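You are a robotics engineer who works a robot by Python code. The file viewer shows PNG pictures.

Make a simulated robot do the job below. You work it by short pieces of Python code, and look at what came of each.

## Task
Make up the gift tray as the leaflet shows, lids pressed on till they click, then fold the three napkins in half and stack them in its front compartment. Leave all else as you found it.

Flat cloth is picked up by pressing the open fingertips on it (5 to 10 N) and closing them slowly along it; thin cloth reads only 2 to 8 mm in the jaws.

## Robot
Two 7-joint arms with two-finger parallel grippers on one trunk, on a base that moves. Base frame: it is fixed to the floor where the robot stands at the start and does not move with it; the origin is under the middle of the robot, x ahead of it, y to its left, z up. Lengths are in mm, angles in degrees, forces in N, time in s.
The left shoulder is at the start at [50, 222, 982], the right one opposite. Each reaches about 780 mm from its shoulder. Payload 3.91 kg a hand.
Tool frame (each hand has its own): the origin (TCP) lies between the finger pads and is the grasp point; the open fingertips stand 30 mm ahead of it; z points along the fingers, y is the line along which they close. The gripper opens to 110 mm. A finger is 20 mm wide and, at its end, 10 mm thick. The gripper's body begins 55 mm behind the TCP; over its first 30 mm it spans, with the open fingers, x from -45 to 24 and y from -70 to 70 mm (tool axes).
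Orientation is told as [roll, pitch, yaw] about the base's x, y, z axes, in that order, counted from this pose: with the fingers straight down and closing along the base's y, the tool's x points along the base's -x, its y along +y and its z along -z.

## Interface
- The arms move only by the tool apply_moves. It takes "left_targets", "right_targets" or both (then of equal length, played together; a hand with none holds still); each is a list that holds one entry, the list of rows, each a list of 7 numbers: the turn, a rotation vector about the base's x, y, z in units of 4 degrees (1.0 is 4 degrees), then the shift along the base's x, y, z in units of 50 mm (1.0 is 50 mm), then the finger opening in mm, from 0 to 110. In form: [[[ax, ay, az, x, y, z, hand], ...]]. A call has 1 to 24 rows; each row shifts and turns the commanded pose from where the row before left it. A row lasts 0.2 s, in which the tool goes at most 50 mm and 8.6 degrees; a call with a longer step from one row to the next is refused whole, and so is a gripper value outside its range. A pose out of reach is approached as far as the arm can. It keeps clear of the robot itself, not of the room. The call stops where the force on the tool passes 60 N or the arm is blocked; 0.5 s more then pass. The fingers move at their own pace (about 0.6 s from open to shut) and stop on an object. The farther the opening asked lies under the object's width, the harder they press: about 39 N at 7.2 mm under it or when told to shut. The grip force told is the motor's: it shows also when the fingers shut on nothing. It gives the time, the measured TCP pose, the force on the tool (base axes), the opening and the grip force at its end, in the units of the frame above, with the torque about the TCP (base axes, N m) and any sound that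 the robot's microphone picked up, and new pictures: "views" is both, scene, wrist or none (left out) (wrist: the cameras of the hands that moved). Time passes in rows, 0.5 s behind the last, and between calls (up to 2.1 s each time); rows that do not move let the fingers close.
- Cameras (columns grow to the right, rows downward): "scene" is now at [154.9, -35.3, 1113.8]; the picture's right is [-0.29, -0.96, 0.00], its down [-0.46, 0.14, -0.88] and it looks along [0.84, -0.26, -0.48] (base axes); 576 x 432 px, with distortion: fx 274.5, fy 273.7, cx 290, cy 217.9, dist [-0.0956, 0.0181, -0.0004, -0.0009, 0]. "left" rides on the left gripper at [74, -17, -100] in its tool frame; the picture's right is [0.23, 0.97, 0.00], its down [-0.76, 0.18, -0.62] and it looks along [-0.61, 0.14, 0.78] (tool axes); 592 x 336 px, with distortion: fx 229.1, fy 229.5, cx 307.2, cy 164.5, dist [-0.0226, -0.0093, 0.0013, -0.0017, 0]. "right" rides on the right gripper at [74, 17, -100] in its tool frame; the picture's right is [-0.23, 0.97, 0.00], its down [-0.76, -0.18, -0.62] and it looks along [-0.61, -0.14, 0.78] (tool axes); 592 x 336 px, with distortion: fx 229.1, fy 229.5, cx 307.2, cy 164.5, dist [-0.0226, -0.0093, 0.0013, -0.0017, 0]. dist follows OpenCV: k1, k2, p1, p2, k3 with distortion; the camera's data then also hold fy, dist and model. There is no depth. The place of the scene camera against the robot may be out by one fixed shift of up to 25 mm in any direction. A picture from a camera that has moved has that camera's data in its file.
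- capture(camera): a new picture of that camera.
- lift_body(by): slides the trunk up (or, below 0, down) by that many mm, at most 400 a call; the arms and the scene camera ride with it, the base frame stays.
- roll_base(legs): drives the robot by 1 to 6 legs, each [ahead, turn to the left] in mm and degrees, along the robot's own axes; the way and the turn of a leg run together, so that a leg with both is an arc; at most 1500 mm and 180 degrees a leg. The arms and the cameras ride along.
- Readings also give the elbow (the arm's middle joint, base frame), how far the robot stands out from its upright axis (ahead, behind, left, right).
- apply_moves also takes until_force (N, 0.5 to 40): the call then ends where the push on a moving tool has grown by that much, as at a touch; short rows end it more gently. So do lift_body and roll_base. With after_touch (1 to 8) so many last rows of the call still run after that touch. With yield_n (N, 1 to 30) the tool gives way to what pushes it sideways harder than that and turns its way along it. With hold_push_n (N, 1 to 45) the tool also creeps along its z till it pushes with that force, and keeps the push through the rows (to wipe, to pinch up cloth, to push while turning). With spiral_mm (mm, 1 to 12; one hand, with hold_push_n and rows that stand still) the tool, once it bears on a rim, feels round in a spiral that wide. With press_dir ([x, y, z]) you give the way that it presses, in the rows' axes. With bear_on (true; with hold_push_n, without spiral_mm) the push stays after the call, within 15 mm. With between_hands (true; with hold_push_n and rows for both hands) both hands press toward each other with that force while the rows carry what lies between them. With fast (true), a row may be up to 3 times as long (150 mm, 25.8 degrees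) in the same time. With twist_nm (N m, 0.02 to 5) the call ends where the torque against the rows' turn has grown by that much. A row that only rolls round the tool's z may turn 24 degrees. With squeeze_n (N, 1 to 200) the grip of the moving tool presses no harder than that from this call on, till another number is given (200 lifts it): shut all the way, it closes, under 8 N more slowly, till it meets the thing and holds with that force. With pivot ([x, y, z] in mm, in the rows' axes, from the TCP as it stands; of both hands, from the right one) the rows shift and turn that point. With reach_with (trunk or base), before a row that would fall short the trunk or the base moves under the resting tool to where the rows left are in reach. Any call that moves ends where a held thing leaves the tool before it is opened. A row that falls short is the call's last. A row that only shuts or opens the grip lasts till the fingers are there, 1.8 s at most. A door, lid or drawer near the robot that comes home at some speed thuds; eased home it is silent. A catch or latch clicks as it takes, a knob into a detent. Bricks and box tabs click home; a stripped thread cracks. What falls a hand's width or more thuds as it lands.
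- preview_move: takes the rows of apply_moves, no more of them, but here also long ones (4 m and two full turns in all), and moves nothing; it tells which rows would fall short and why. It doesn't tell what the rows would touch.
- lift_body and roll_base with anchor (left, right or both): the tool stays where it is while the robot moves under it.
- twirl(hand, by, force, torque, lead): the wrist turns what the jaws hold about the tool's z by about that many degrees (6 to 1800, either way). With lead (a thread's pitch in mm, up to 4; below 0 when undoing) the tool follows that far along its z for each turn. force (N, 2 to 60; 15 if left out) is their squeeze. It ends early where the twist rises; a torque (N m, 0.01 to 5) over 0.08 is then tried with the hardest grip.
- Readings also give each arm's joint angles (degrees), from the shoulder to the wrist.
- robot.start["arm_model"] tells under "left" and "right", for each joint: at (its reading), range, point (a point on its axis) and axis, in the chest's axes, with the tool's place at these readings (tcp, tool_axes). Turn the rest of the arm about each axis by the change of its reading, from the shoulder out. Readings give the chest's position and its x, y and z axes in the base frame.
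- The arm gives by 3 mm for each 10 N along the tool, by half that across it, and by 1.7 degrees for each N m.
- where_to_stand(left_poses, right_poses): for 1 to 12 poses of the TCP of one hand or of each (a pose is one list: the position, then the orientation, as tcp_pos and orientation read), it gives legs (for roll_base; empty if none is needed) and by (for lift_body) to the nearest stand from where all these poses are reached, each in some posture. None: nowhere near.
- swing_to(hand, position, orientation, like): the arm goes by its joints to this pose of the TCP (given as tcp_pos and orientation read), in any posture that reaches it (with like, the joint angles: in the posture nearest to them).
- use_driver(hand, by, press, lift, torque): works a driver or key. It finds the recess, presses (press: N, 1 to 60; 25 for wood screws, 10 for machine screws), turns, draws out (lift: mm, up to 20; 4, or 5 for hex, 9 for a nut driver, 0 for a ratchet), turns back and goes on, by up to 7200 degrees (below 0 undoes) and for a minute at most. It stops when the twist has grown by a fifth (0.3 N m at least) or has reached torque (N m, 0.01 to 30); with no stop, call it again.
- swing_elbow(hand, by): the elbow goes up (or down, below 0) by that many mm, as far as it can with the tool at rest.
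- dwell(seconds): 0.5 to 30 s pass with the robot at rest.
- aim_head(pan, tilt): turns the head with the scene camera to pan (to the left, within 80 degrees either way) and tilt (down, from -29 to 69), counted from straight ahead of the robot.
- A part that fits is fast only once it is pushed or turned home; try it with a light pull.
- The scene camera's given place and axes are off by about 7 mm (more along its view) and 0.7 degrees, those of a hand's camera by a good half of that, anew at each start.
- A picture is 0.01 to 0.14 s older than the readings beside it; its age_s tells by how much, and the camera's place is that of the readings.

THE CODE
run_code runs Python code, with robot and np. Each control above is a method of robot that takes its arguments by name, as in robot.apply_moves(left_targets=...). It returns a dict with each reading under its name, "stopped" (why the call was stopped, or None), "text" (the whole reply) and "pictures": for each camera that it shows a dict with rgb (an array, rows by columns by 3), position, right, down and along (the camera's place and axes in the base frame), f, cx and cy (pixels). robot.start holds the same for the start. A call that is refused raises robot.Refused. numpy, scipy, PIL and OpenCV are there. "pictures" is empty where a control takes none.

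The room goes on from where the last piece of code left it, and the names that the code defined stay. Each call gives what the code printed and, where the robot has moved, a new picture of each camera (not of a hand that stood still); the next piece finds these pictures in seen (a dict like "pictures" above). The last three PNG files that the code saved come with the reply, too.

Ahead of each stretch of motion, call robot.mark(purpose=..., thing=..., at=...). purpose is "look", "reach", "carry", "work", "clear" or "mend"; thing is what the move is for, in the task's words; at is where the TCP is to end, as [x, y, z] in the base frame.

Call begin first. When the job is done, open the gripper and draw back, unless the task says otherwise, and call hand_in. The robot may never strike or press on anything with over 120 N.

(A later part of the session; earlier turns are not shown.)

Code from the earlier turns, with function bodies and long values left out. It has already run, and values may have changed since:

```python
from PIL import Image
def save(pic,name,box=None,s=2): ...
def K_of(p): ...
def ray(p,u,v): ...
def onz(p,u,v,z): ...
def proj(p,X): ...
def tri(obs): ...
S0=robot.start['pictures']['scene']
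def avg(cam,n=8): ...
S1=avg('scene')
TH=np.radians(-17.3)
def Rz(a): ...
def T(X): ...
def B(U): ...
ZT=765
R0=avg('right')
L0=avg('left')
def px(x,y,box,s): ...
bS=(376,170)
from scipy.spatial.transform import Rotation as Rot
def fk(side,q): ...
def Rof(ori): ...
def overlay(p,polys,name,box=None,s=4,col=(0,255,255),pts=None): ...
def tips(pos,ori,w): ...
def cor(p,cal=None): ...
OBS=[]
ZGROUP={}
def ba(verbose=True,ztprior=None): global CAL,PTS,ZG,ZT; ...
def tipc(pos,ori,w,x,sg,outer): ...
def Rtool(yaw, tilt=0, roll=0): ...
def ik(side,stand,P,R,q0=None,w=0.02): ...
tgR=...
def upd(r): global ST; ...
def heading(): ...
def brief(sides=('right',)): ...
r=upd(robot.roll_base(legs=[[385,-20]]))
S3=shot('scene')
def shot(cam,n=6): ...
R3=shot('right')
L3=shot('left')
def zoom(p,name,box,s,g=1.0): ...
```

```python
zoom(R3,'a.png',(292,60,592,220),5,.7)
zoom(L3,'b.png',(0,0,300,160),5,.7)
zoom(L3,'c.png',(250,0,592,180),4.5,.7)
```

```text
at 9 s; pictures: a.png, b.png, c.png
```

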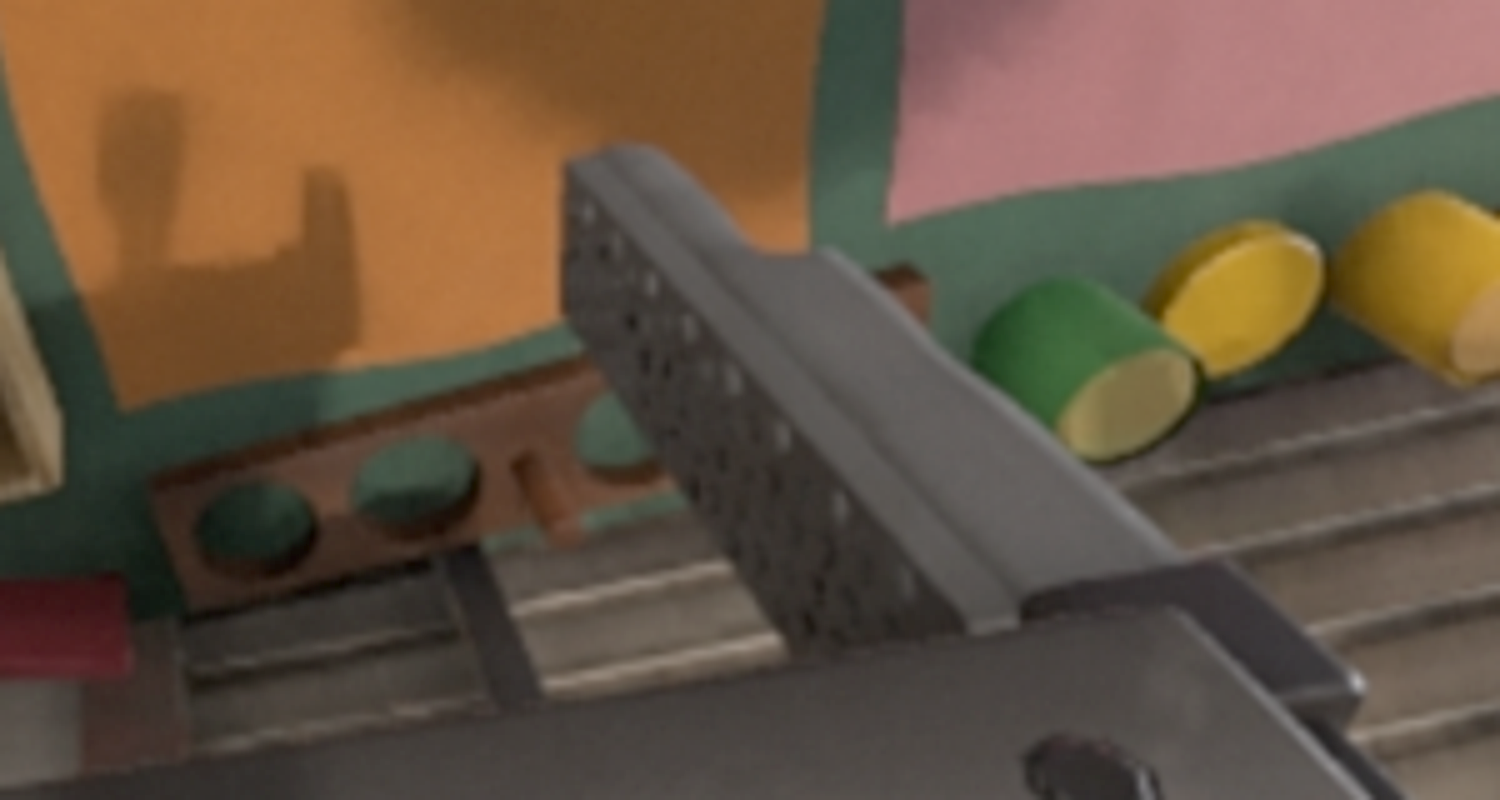

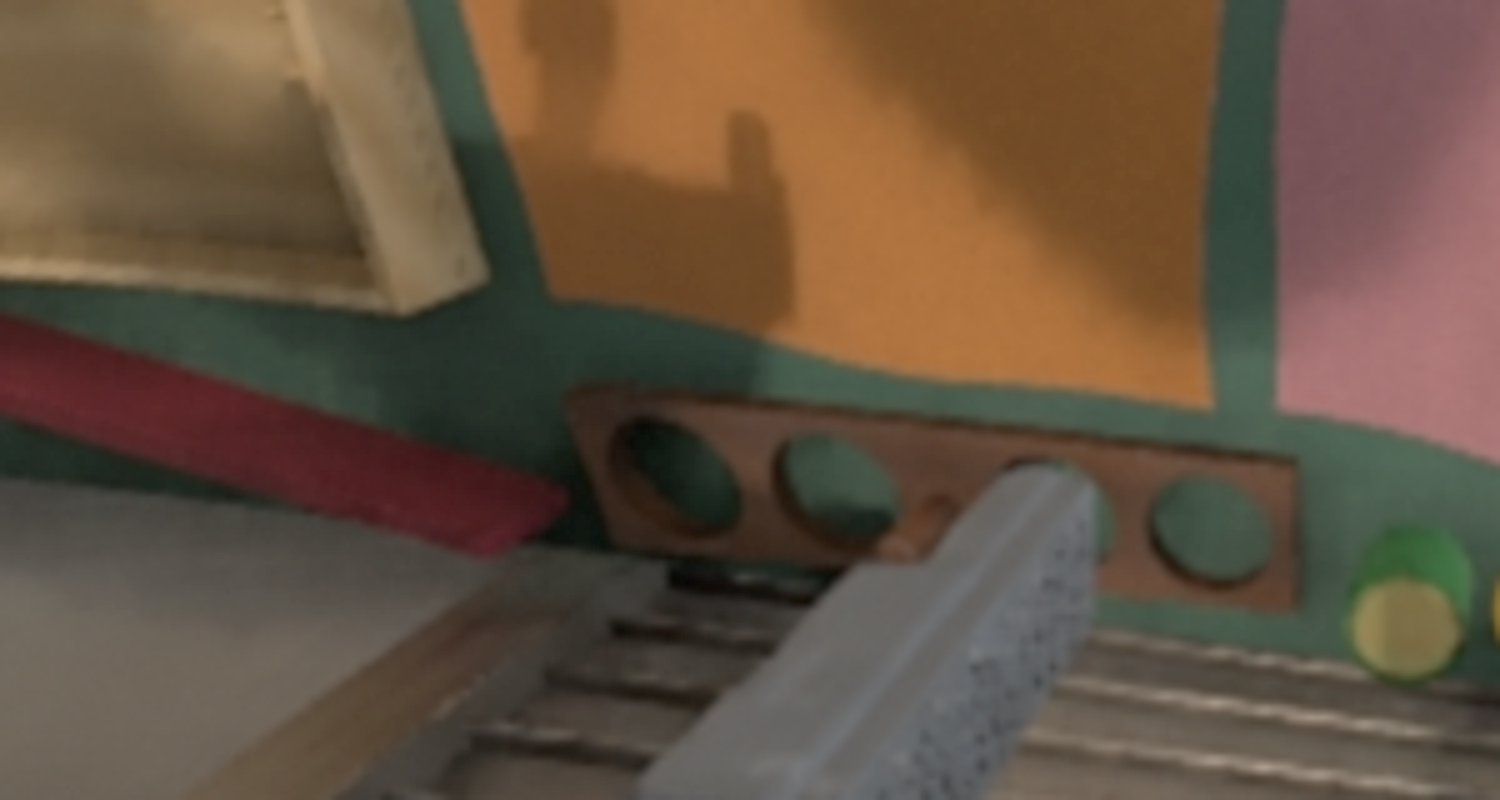

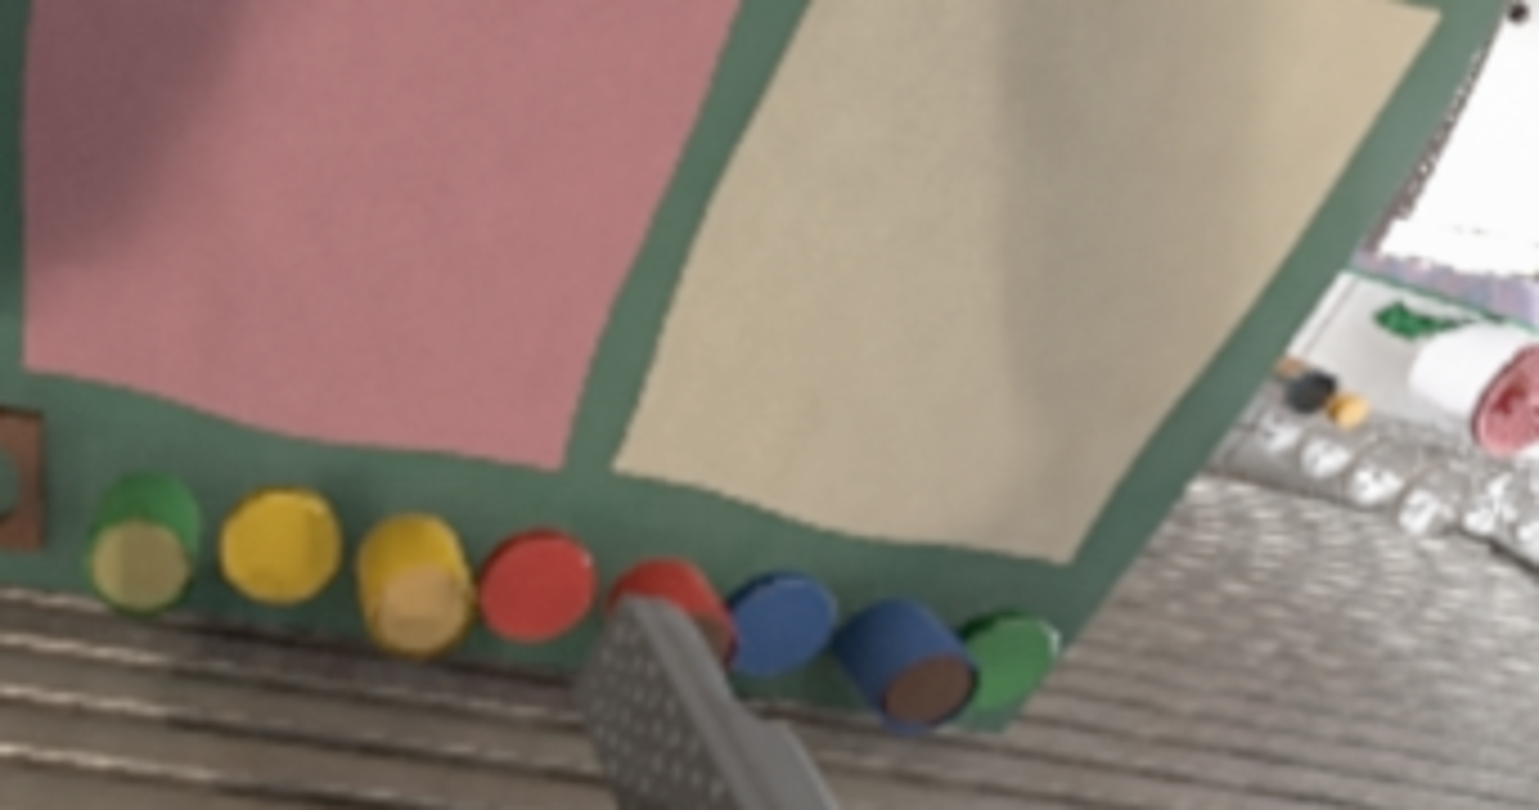

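```python
def add(p,box,s,d,sig=0.8):
    for n,(x,y) in d.items(): OBS.append((p,n,px(x,y,box,s),sig))
add(S3,(235,155),6,dict(trayTopBL=(201,385),trayBotBL=(211,476),trayTopBR=(778,98),trayTopFR=(1360,412),trayBotFL=(778,997),trayInFL=(806,876),trayInFR=(1330,408),trayInBR=(778,117),tabFR=(1405,452),n3BR=(153,497),n3FR=(666,1040),divTopR=(692,80),divBotL=(88,366)))
add(S3,(235,155),6,dict(trayTopFL=(808,902),floorFR=(1270,458)),1.2)
add(R3,(35,0),5,dict(trayTopBL=(1347,787),trayBotBL=(1345,716),trayTopFR=(62,333),trayInFR=(100,345),tabFR=(42,318),n3BR=(1407,714),divBotL=(1410,877),divTopL=(1416,970),floorFR=(183,313)))
add(S3,(0,190),5.5,dict(n2BR=(702,646),n3BL=(777,595),rackBotFL=(658,618),rackTopBL=(587,472),rackTopFL=(641,598),rackTopFR=(1380,197),rackTopBR=(1300,125),post=(975,236)))
add(R3,(292,60),5,dict(n2BR=(888,224),rackTopFR=(150,492),rackTopBR=(190,612),post=(565,535),rackBotFL=(913,262)))
add(L3,(0,0),5,dict(trayTopBL=(402,316),trayBotBL=(489,278),n3BR=(552,296),n3BL=(1213,408),n2BR=(1277,407),divBotL=(566,490),divTopL=(492,554),rackTopFR=(564,402),rackTopBR=(614,548),rackTopBL=(1298,612),rackTopFL=(1298,463),post=(897,547)))
add(L3,(250,0),4.5,dict(n2BL=(562,470),n1BR=(611,468),n1BL=(1072,564),n1FL=(1442,14)))
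add(S0,(100,150),5,dict(n1BR=(438,249),n2BL=(483,241),n2BR=(910,245),n3BL=(957,240),n2FR=(868,498),n1FR=(231,496),rackBotFL=(893,231)))
add(S0,(0,0),2.5,dict(n1FL=(113,616),shelfFL=(876,141),shelfBL=(838,152)))
add(S0,bS,7,dict(trayBotFL=(330,578),trayTopFL=(362,457)))
add(S1,(0,0),2.5,dict(shelfBL=(537,645),shelfFL=(556,654),shelfFR=(1006,643),trayTopBR=(917,895),trayTopFR=(1095,1000)),1.2)
add(S3,(0,0),2.5,dict(shelfFL=(428,180),shelfBL=(305,124),shelfFR=(1123,90),shelfFLb=(432,212)))
add(S0,(0,0),2.5,dict(shelfFLb=(876,160)),2)
for n in 'n3BR n2BR n3BL n2BL n1BR n1BL n1FL n2FR n1FR trayBotBL trayBotFL divBotL rackBotFL'.split(): ZGROUP[n]='tab'
for n in 'trayTopBL trayTopBR trayTopFR trayTopFL trayInFL trayInFR trayInBR'.split(): ZGROUP[n]='tray'
for n in 'rackTopBL rackTopFL rackTopFR rackTopBR'.split(): ZGROUP[n]='rack'
for n in 'divTopR divTopL'.split(): ZGROUP[n]='div'
for n in 'shelfFL shelfBL shelfFR'.split(): ZGROUP[n]='shelf'
import time;t0=time.time();ba();print(time.time()-t0)
```

```text
scene [ -9.27  -1.13   3.51  -0.12  -0.72   0.25 -14.65  -9.85  -4.03]
left [ 1.62  1.65 -3.07 -0.21  0.19  0.27]
right [-0.03 -0.32 11.15 -0.17 -0.06  0.02]
{'div': np.float64(826.3106090192081), 'floor': np.float64(0.007323283881398179), 'rack': np.float64(791.0280341229743), 'shelf': np.float64(1137.8883793446485), 'tab': np.float64(779.6681584097047), 'tray': np.float64(822.0796171956312)}
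rms 0.4940857434666523
divBotL [ 950.  -251.1  779.6]
divTopL [ 958.1 -252.4  826.3]
divTopR [ 899.2 -532.1  826.3]
floorFR [ 616.2 -521.6  815.6]
n1BL [875.3 572.9 779.7]
n1BR [869.2 319.1 779.6]
n1FL [622.5 576.6 779.7]
n1FR [616.8 325.8 779.7]
n2BL [874.8 295.7 779.7]
n2BR [868.2  44.8 779.7]
n2FL [621.4 300.1 779.7]
n2FR [618.1  52.2 779.7]
n3BL [872.9  19.3 779.7]
n3BR [ 869.5 -230.8  779.7]
n3FL [620.7  25.6 779.7]
n3FR [ 614.7 -223.3  779.7]
post [923.9 -85.4 838.5]
rackBotFL [886.5  55.  779.8]
rackTopBL [952.3  58.6 791. ]
rackTopBR [ 967.3 -228.1  791. ]
rackTopFL [886.2  54.8 791.1]
rackTopFR [ 903.8 -229.   791. ]
rug [768.   55.5   0. ]
shelfBL [ 975.7 -102.8 1137.9]
shelfFL [ 757.6 -101.5 1138. ]
shelfFLb [ 770.6 -103.8 1124.8]
shelfFR [ 769.1 -603.6 1137.8]
tabFR [ 597.7 -607.7  779.6]
trayBotBL [ 865.1 -253.3  779.6]
trayBotFL [ 604.1 -255.6  779.7]
trayBotFR [ 606.6 -555.3  779.7]
trayInBR [ 859.8 -543.6  822.1]
trayInFL [ 611.  -262.6  822.1]
trayInFR [ 614.5 -547.8  822.1]
trayTopBL [ 866.9 -253.8  822.1]
trayTopBR [ 869.6 -553.9  822.1]
trayTopFL [ 605.4 -256.7  822. ]
trayTopFR [ 607.5 -555.9  822. ]
2.1855926513671875
at 9 s; pictures: none, as the robot has not moved
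```

```python
from scipy.spatial.transform import Slerp
from scipy.interpolate import PchipInterpolator
def cur(side):
    return T(ST[side+'_tcp_pos']), Rz(-TH)@Rof(ST[side+'_orientation'])
def dense(side,wps,start=None):
    P0,R0_=start if start else cur(side); w0=min(110,ST[side+'_width'])
    Ps=[P0];Rs=[R0_];Ws=[GRIP.get(side,w0)]
    for wp in wps:
        Ps.append(Ps[-1] if wp[0] is None else np.array(wp[0],float)); Rs.append(Rs[-1] if len(wp)<2 or wp[1] is None else wp[1]); Ws.append(Ws[-1] if len(wp)<3 or wp[2] is None else wp[2])
    return np.array(Ps),Rot.from_matrix(np.array(Rs)),np.array(Ws,float)
GRIP={'left':110,'right':110}
def plan(paths,step=35,rstep=7,smooth=True,ease=True):
    # paths: {side:[(P,R,w),...]} with the same number of waypoints; returns rows per side
    D={s:dense(s,w) for s,w in paths.items()}
    L=np.max([np.maximum(np.linalg.norm(np.diff(P,axis=0),axis=1)/step,np.degrees((R[1:]*R[:-1].inv()).magnitude())/rstep) for P,R,W in D.values()],axis=0)
    L=np.maximum(L,0.3); t=np.r_[0,np.cumsum(L)]
    n=max(1,int(np.ceil(t[-1]+(1 if ease and t[-1]>2 else 0))))
    while True:
        wt=np.ones(n)
        if ease and n>3: wt[0]=wt[-1]=.5
        ts=np.r_[0,np.cumsum(wt)]/wt.sum()*t[-1]; ts[-1]=t[-1]
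        out={};ok=True;tr={}
        for s,(P,R,W) in D.items():
            Pi=PchipInterpolator(t,P)(ts) if smooth and len(t)>2 else np.array([np.interp(ts,t,P[:,k]) for k in range(3)]).T
            Ri=Slerp(t,R)(ts); Wi=np.interp(ts,t,W)
            dP=np.diff(Pi,axis=0); dR=np.degrees((Ri[1:]*Ri[:-1].inv()).as_rotvec())
            if np.linalg.norm(dP,axis=1).max()>49 or np.linalg.norm(dR,axis=1).max()>8.4: ok=False
            out[s]=np.c_[B(dR)/4,B(dP)/50,np.clip(Wi[1:],0,110)].tolist(); tr[s]=(Pi,Ri)
        if ok: return out,tr
        n+=1
def run(rows,**kw):
    n=len(next(iter(rows.values())))
    for i in range(0,n,24):
        a={s+'_targets':[r[i:i+24]] for s,r in rows.items()}
        r=upd(robot.apply_moves(**a,**kw))
        for s,rr in rows.items(): GRIP[s]=rr[i:i+24][-1][6]
        if r['stopped']: break
    return r
def go(side,wps,step=35,rstep=7,smooth=True,ease=True,**kw):
    rows,_=plan({side:wps},step,rstep,smooth,ease); return run(rows,**kw)
def prev(side,wps,step=45,rstep=8,smooth=True):
    rows,_=plan({side:wps},step,rstep,smooth,False)
    r=robot.preview_move(**{side+'_targets':[rows[side]]}); return r
r=prev('right',[((690,-260,960),Rtool(-5,10)),((760,-400,885),Rtool(0,20))]); print(r)
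q=cor(S3); P,R=cur('right')
for n,(u,v),dz in [('railL',(655,288),55),('railR',(908,245),55)]:
    X=T(onz(q,u/2.5,v/2.5,P[2]+dz)); print(n,R.T@(X-P))
for n,p_,uv in [('wall',S0,(985/2.5,843/2.5)),('shut',S0,(700/2.5,845/2.5)),('wallR',R0,px(430,270,(120,60),3.5)),('shutR',R0,px(700,285,(120,60),3.5)),('wallL',L0,px(480,110,(0,40),4)),('rwall',S3,(1050/2.5,965/2.5))]:
    print(n,T(onz(cor(p_),*uv,0)))
print('tabback',T(onz(cor(L3),*px(200,495,(0,0),5),ZT)),T(onz(cor(L3),*px(1200,640,(0,0),5),ZT)),T(onz(cor(S3),*px(100,665,(0,190),5.5),ZT)))
```

```text
{'stopped': None, 'text': 'every row is in reach', 'every row is in reach': '', 'pictures': {}}
railL [ 25.9  58.4 -55. ]
railR [ 39.2 -38.  -55.1]
wall [ 991.7 -464.8    0. ]
shut [993.7  77.    0. ]
wallR [ 992.9 -419.8    0. ]
shutR [990.3  -4.8   0. ]
wallL [ 993.2 -438.     0. ]
rwall [ 468.  -645.1    0. ]
tabback [ 975.8 -418.5  779.7] [980.4  13.3 779.7] [980.5 214.6 779.7]
at 9 s; pictures: scene
```

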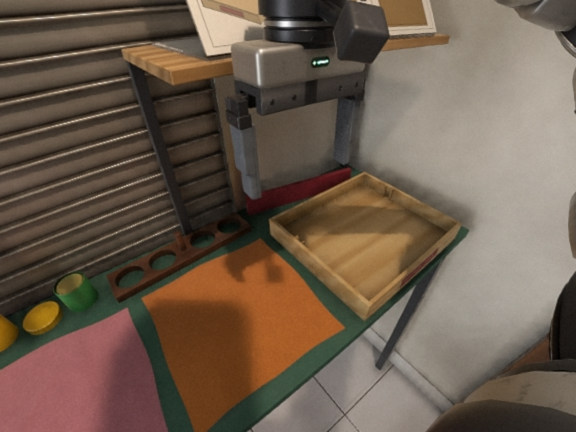

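```python
robot.mark(purpose="reach",thing="divider of the gift tray",at=B([745,-400,885]).tolist())
r=upd(robot.lift_body(by=-130)); brief()
wp=[((705,-290,905),Rtool(-3,8),110),((745,-400,885),Rtool(-5,15),110)]
print(prev('right',wp)['text'])
r=go('right',wp); brief()
R4=shot('right');S4=shot('scene')
zoom(R4,'a.png',(0,0,592,336),2.6,.7); zoom(S4,'b.png',(0,0,576,432),2.2,.8)
```

```text
t 11.2 stopped None base [382.7  47.5] -3.0 chest [379.1  46.5 952.2]
  right tcp [ 700.  -198.6  927.9] ori [ 0.  -0.1 -3.2] F [-0.1  0.5 -0.5] M [0.12 0.07 0.1 ] w 110.2 g 0.0 
    q [ 133.   58. -105.  120.  -60.   98. -119.] elbow [ 532.4 -428.  1066. ]
every row is in reach
t 13.2 stopped None base [382.7  47.5] -3.0 chest [379.1  46.5 952.3]
  right tcp [ 744.5 -400.1  884. ] ori [  0.2 -14.9  -5.1] F [-0.5 -0.4  0.5] M [0.12 0.09 0.15] w 110.2 g 0.0 
    q [ 125.   86. -104.  109.  -87.   95. -155.] elbow [ 435.  -475.1  971. ]
at 13 s; pictures: scene, right, left, a.png, b.png
```

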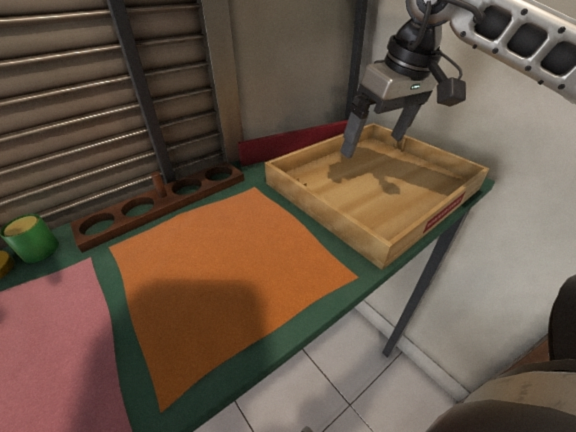

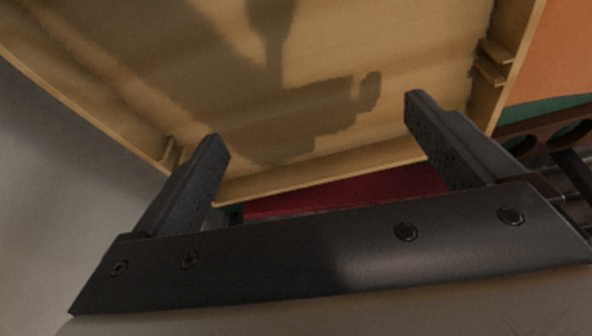

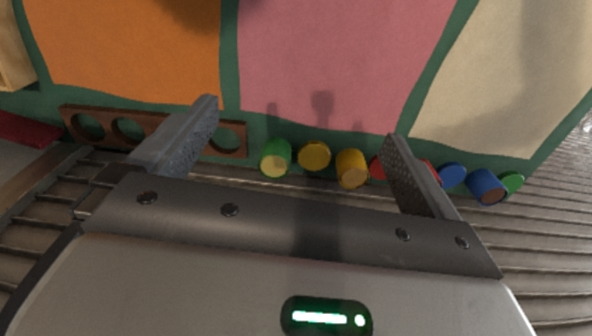

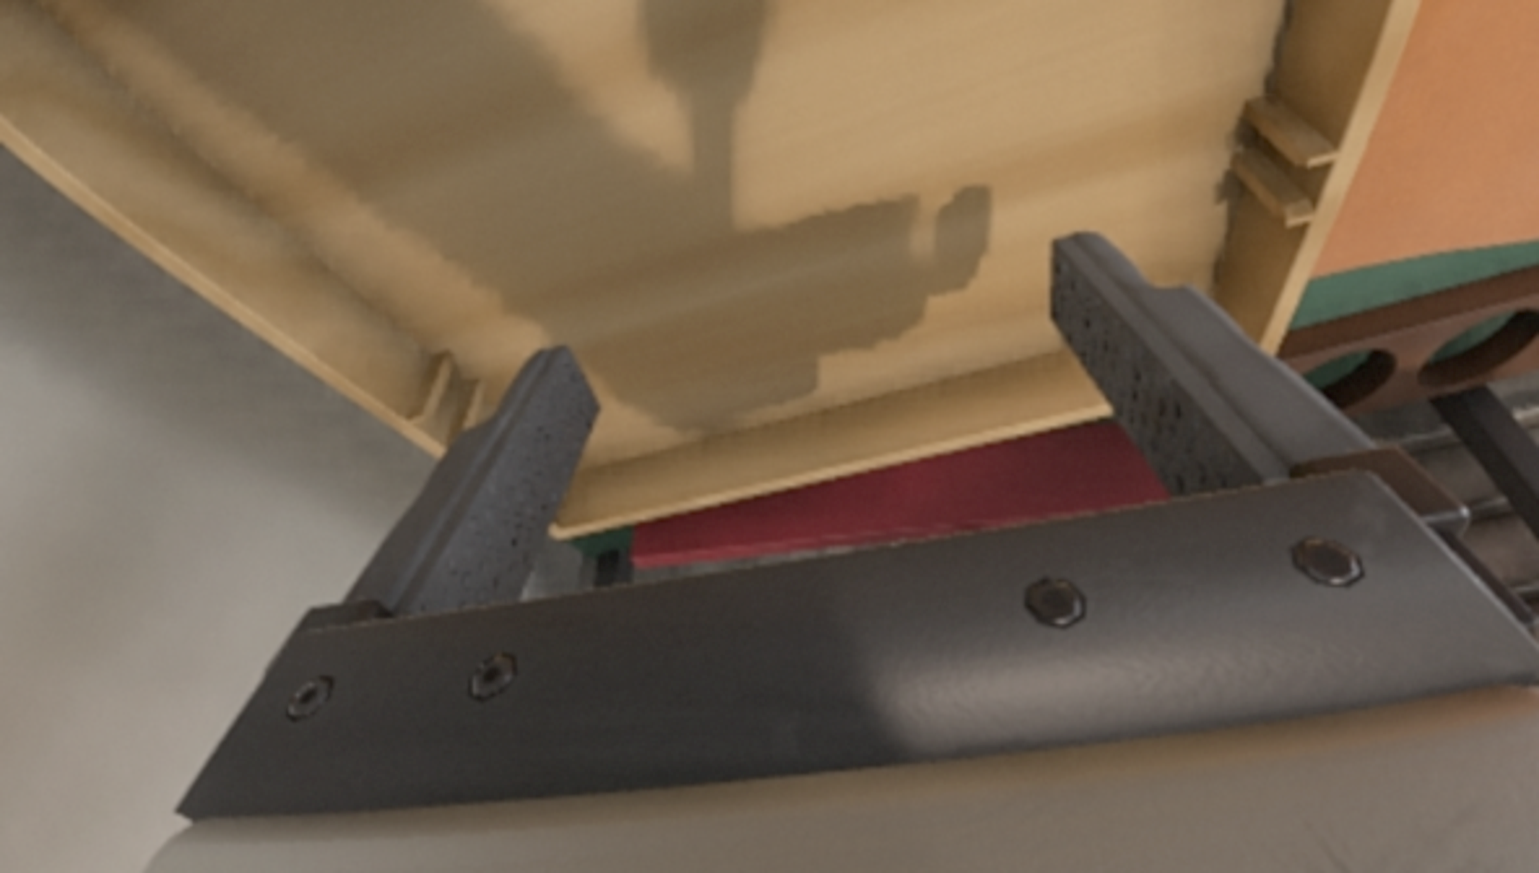

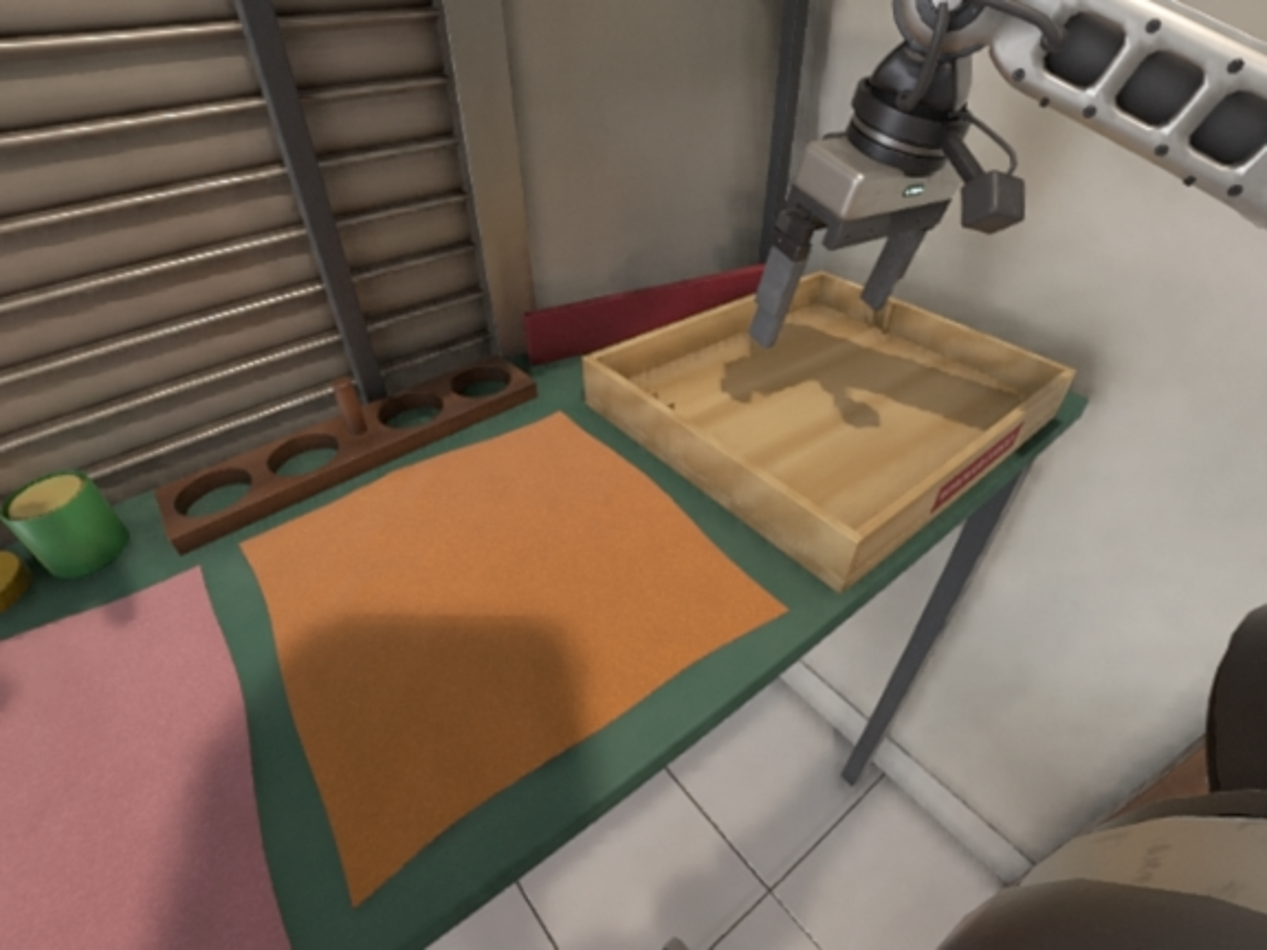

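```python
L4=shot('left')
robot.mark(purpose="reach",thing="divider of the gift tray",at=B([875,-440,878]).tolist())
wp=[((875,-440,878),Rtool(-90,12),44)]
print(prev('right',wp)['text'])
r=go('right',wp); brief()
R5=shot('right');S5=shot('scene')
zoom(R5,'a.png',(0,0,592,336),2.6,.7); zoom(S5,'b.png',(200,0,520,240),4.5,.8)
```

```text
every row is in reach
t 16.3 stopped None base [382.8  47.6] -3.0 chest [379.3  46.6 952.1]
  right tcp [ 875.3 -439.6  878.1] ori [ -0.4 -12.1 -90. ] F [ 0.4  0.8 -0.8] M [-0.06  0.09  0.07] w 43.5 g 0.1 
    q [ 116.   50. -114.   62.  -86.   96.  -86.] elbow [ 589.4 -406.1 1035. ]
at 16 s; pictures: scene, right, a.png, b.png
```

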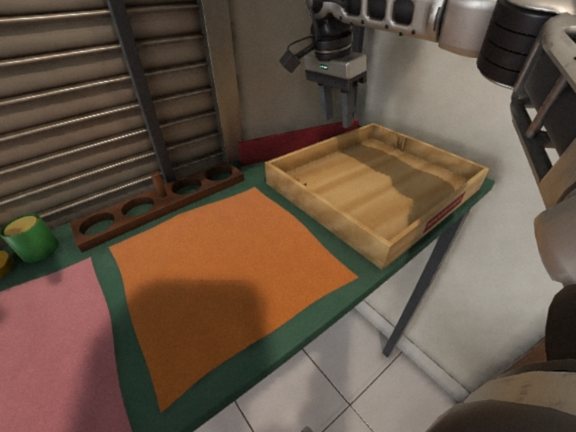

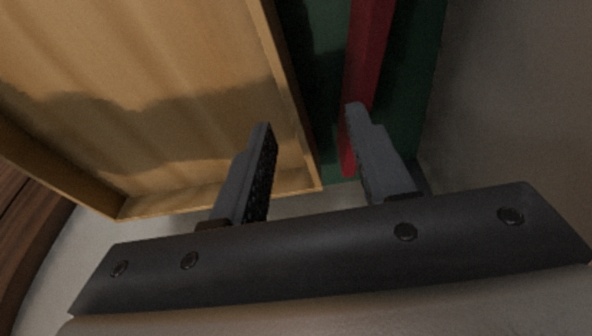

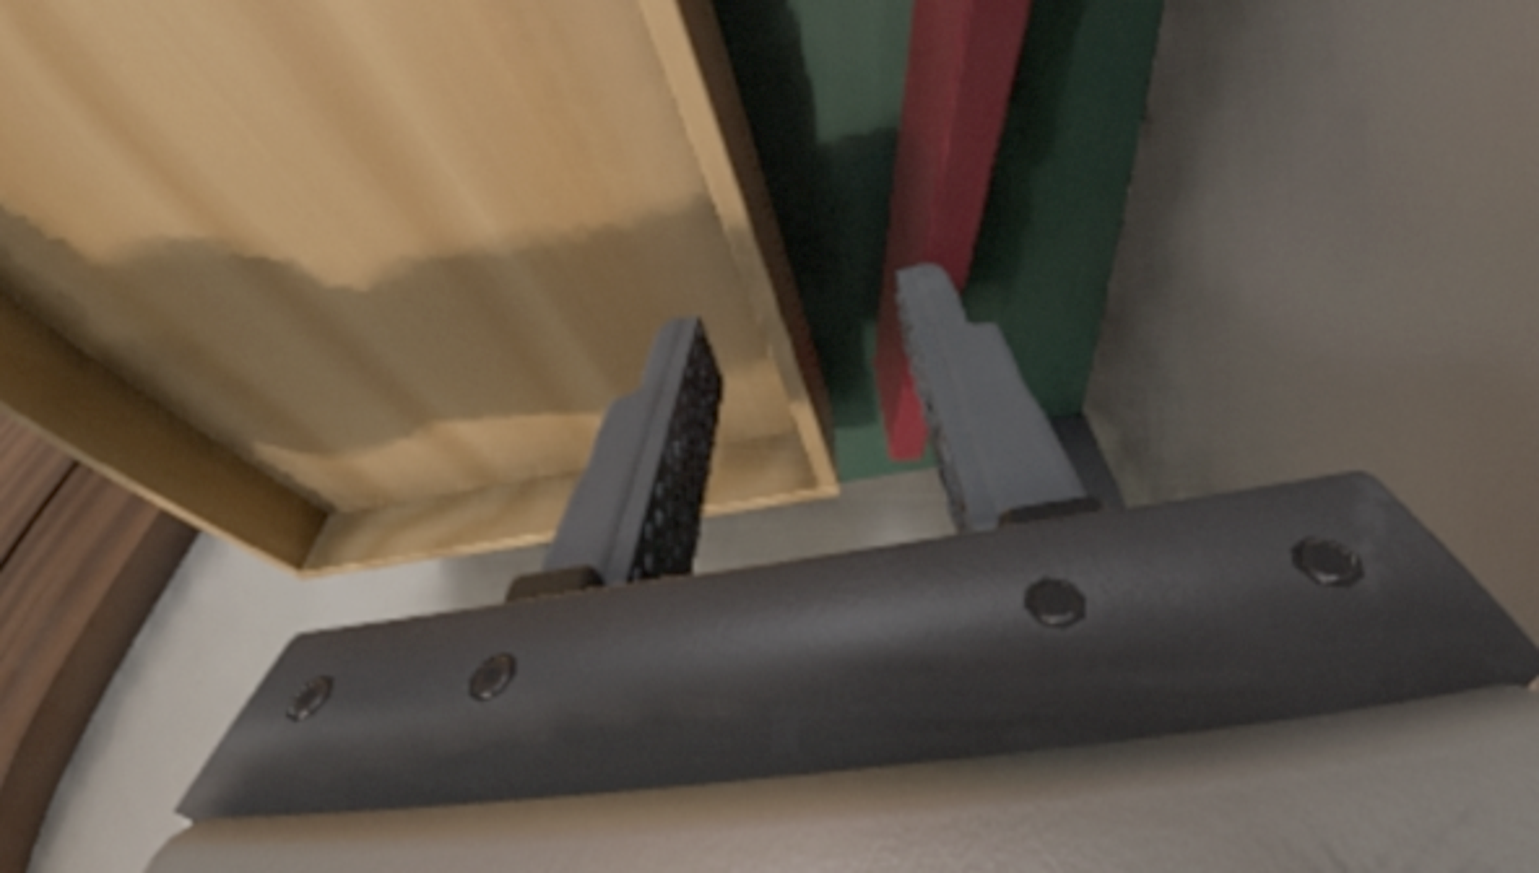

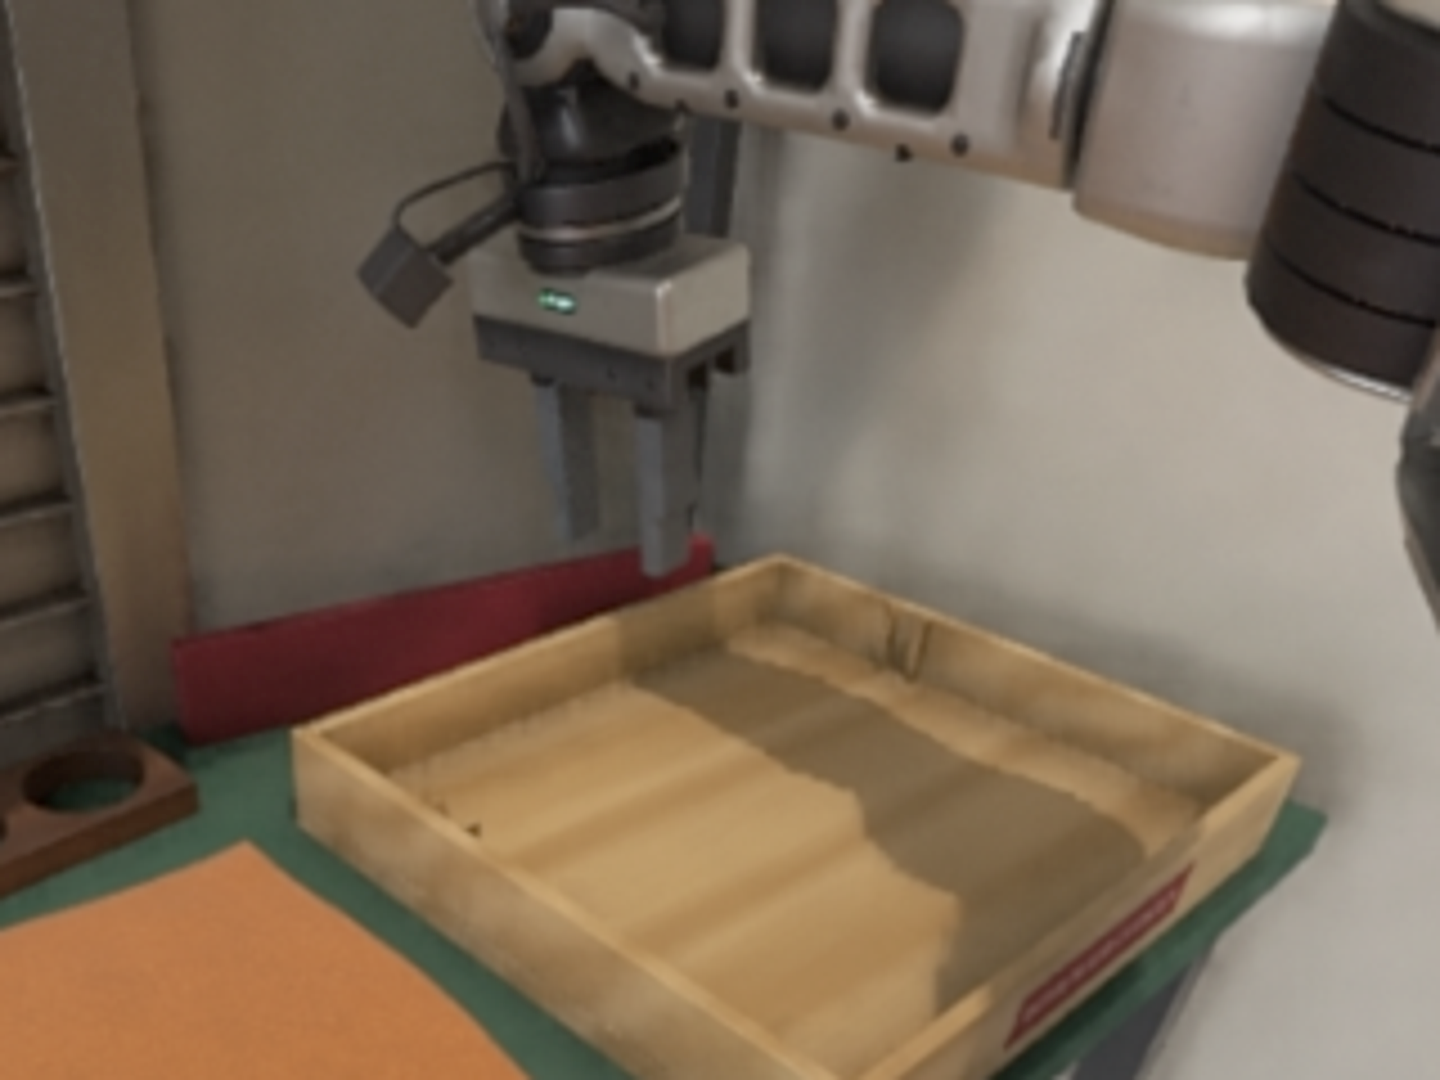

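```python
zoom(R4,'a.png',(452,20,542,110),12,.7)
zoom(R4,'b.png',(140,120,260,230),10,.7)
zoom(R5,'c.png',(280,130,380,200),14,.7)
```

```text
at 16 s; pictures: a.png, b.png, c.png
```

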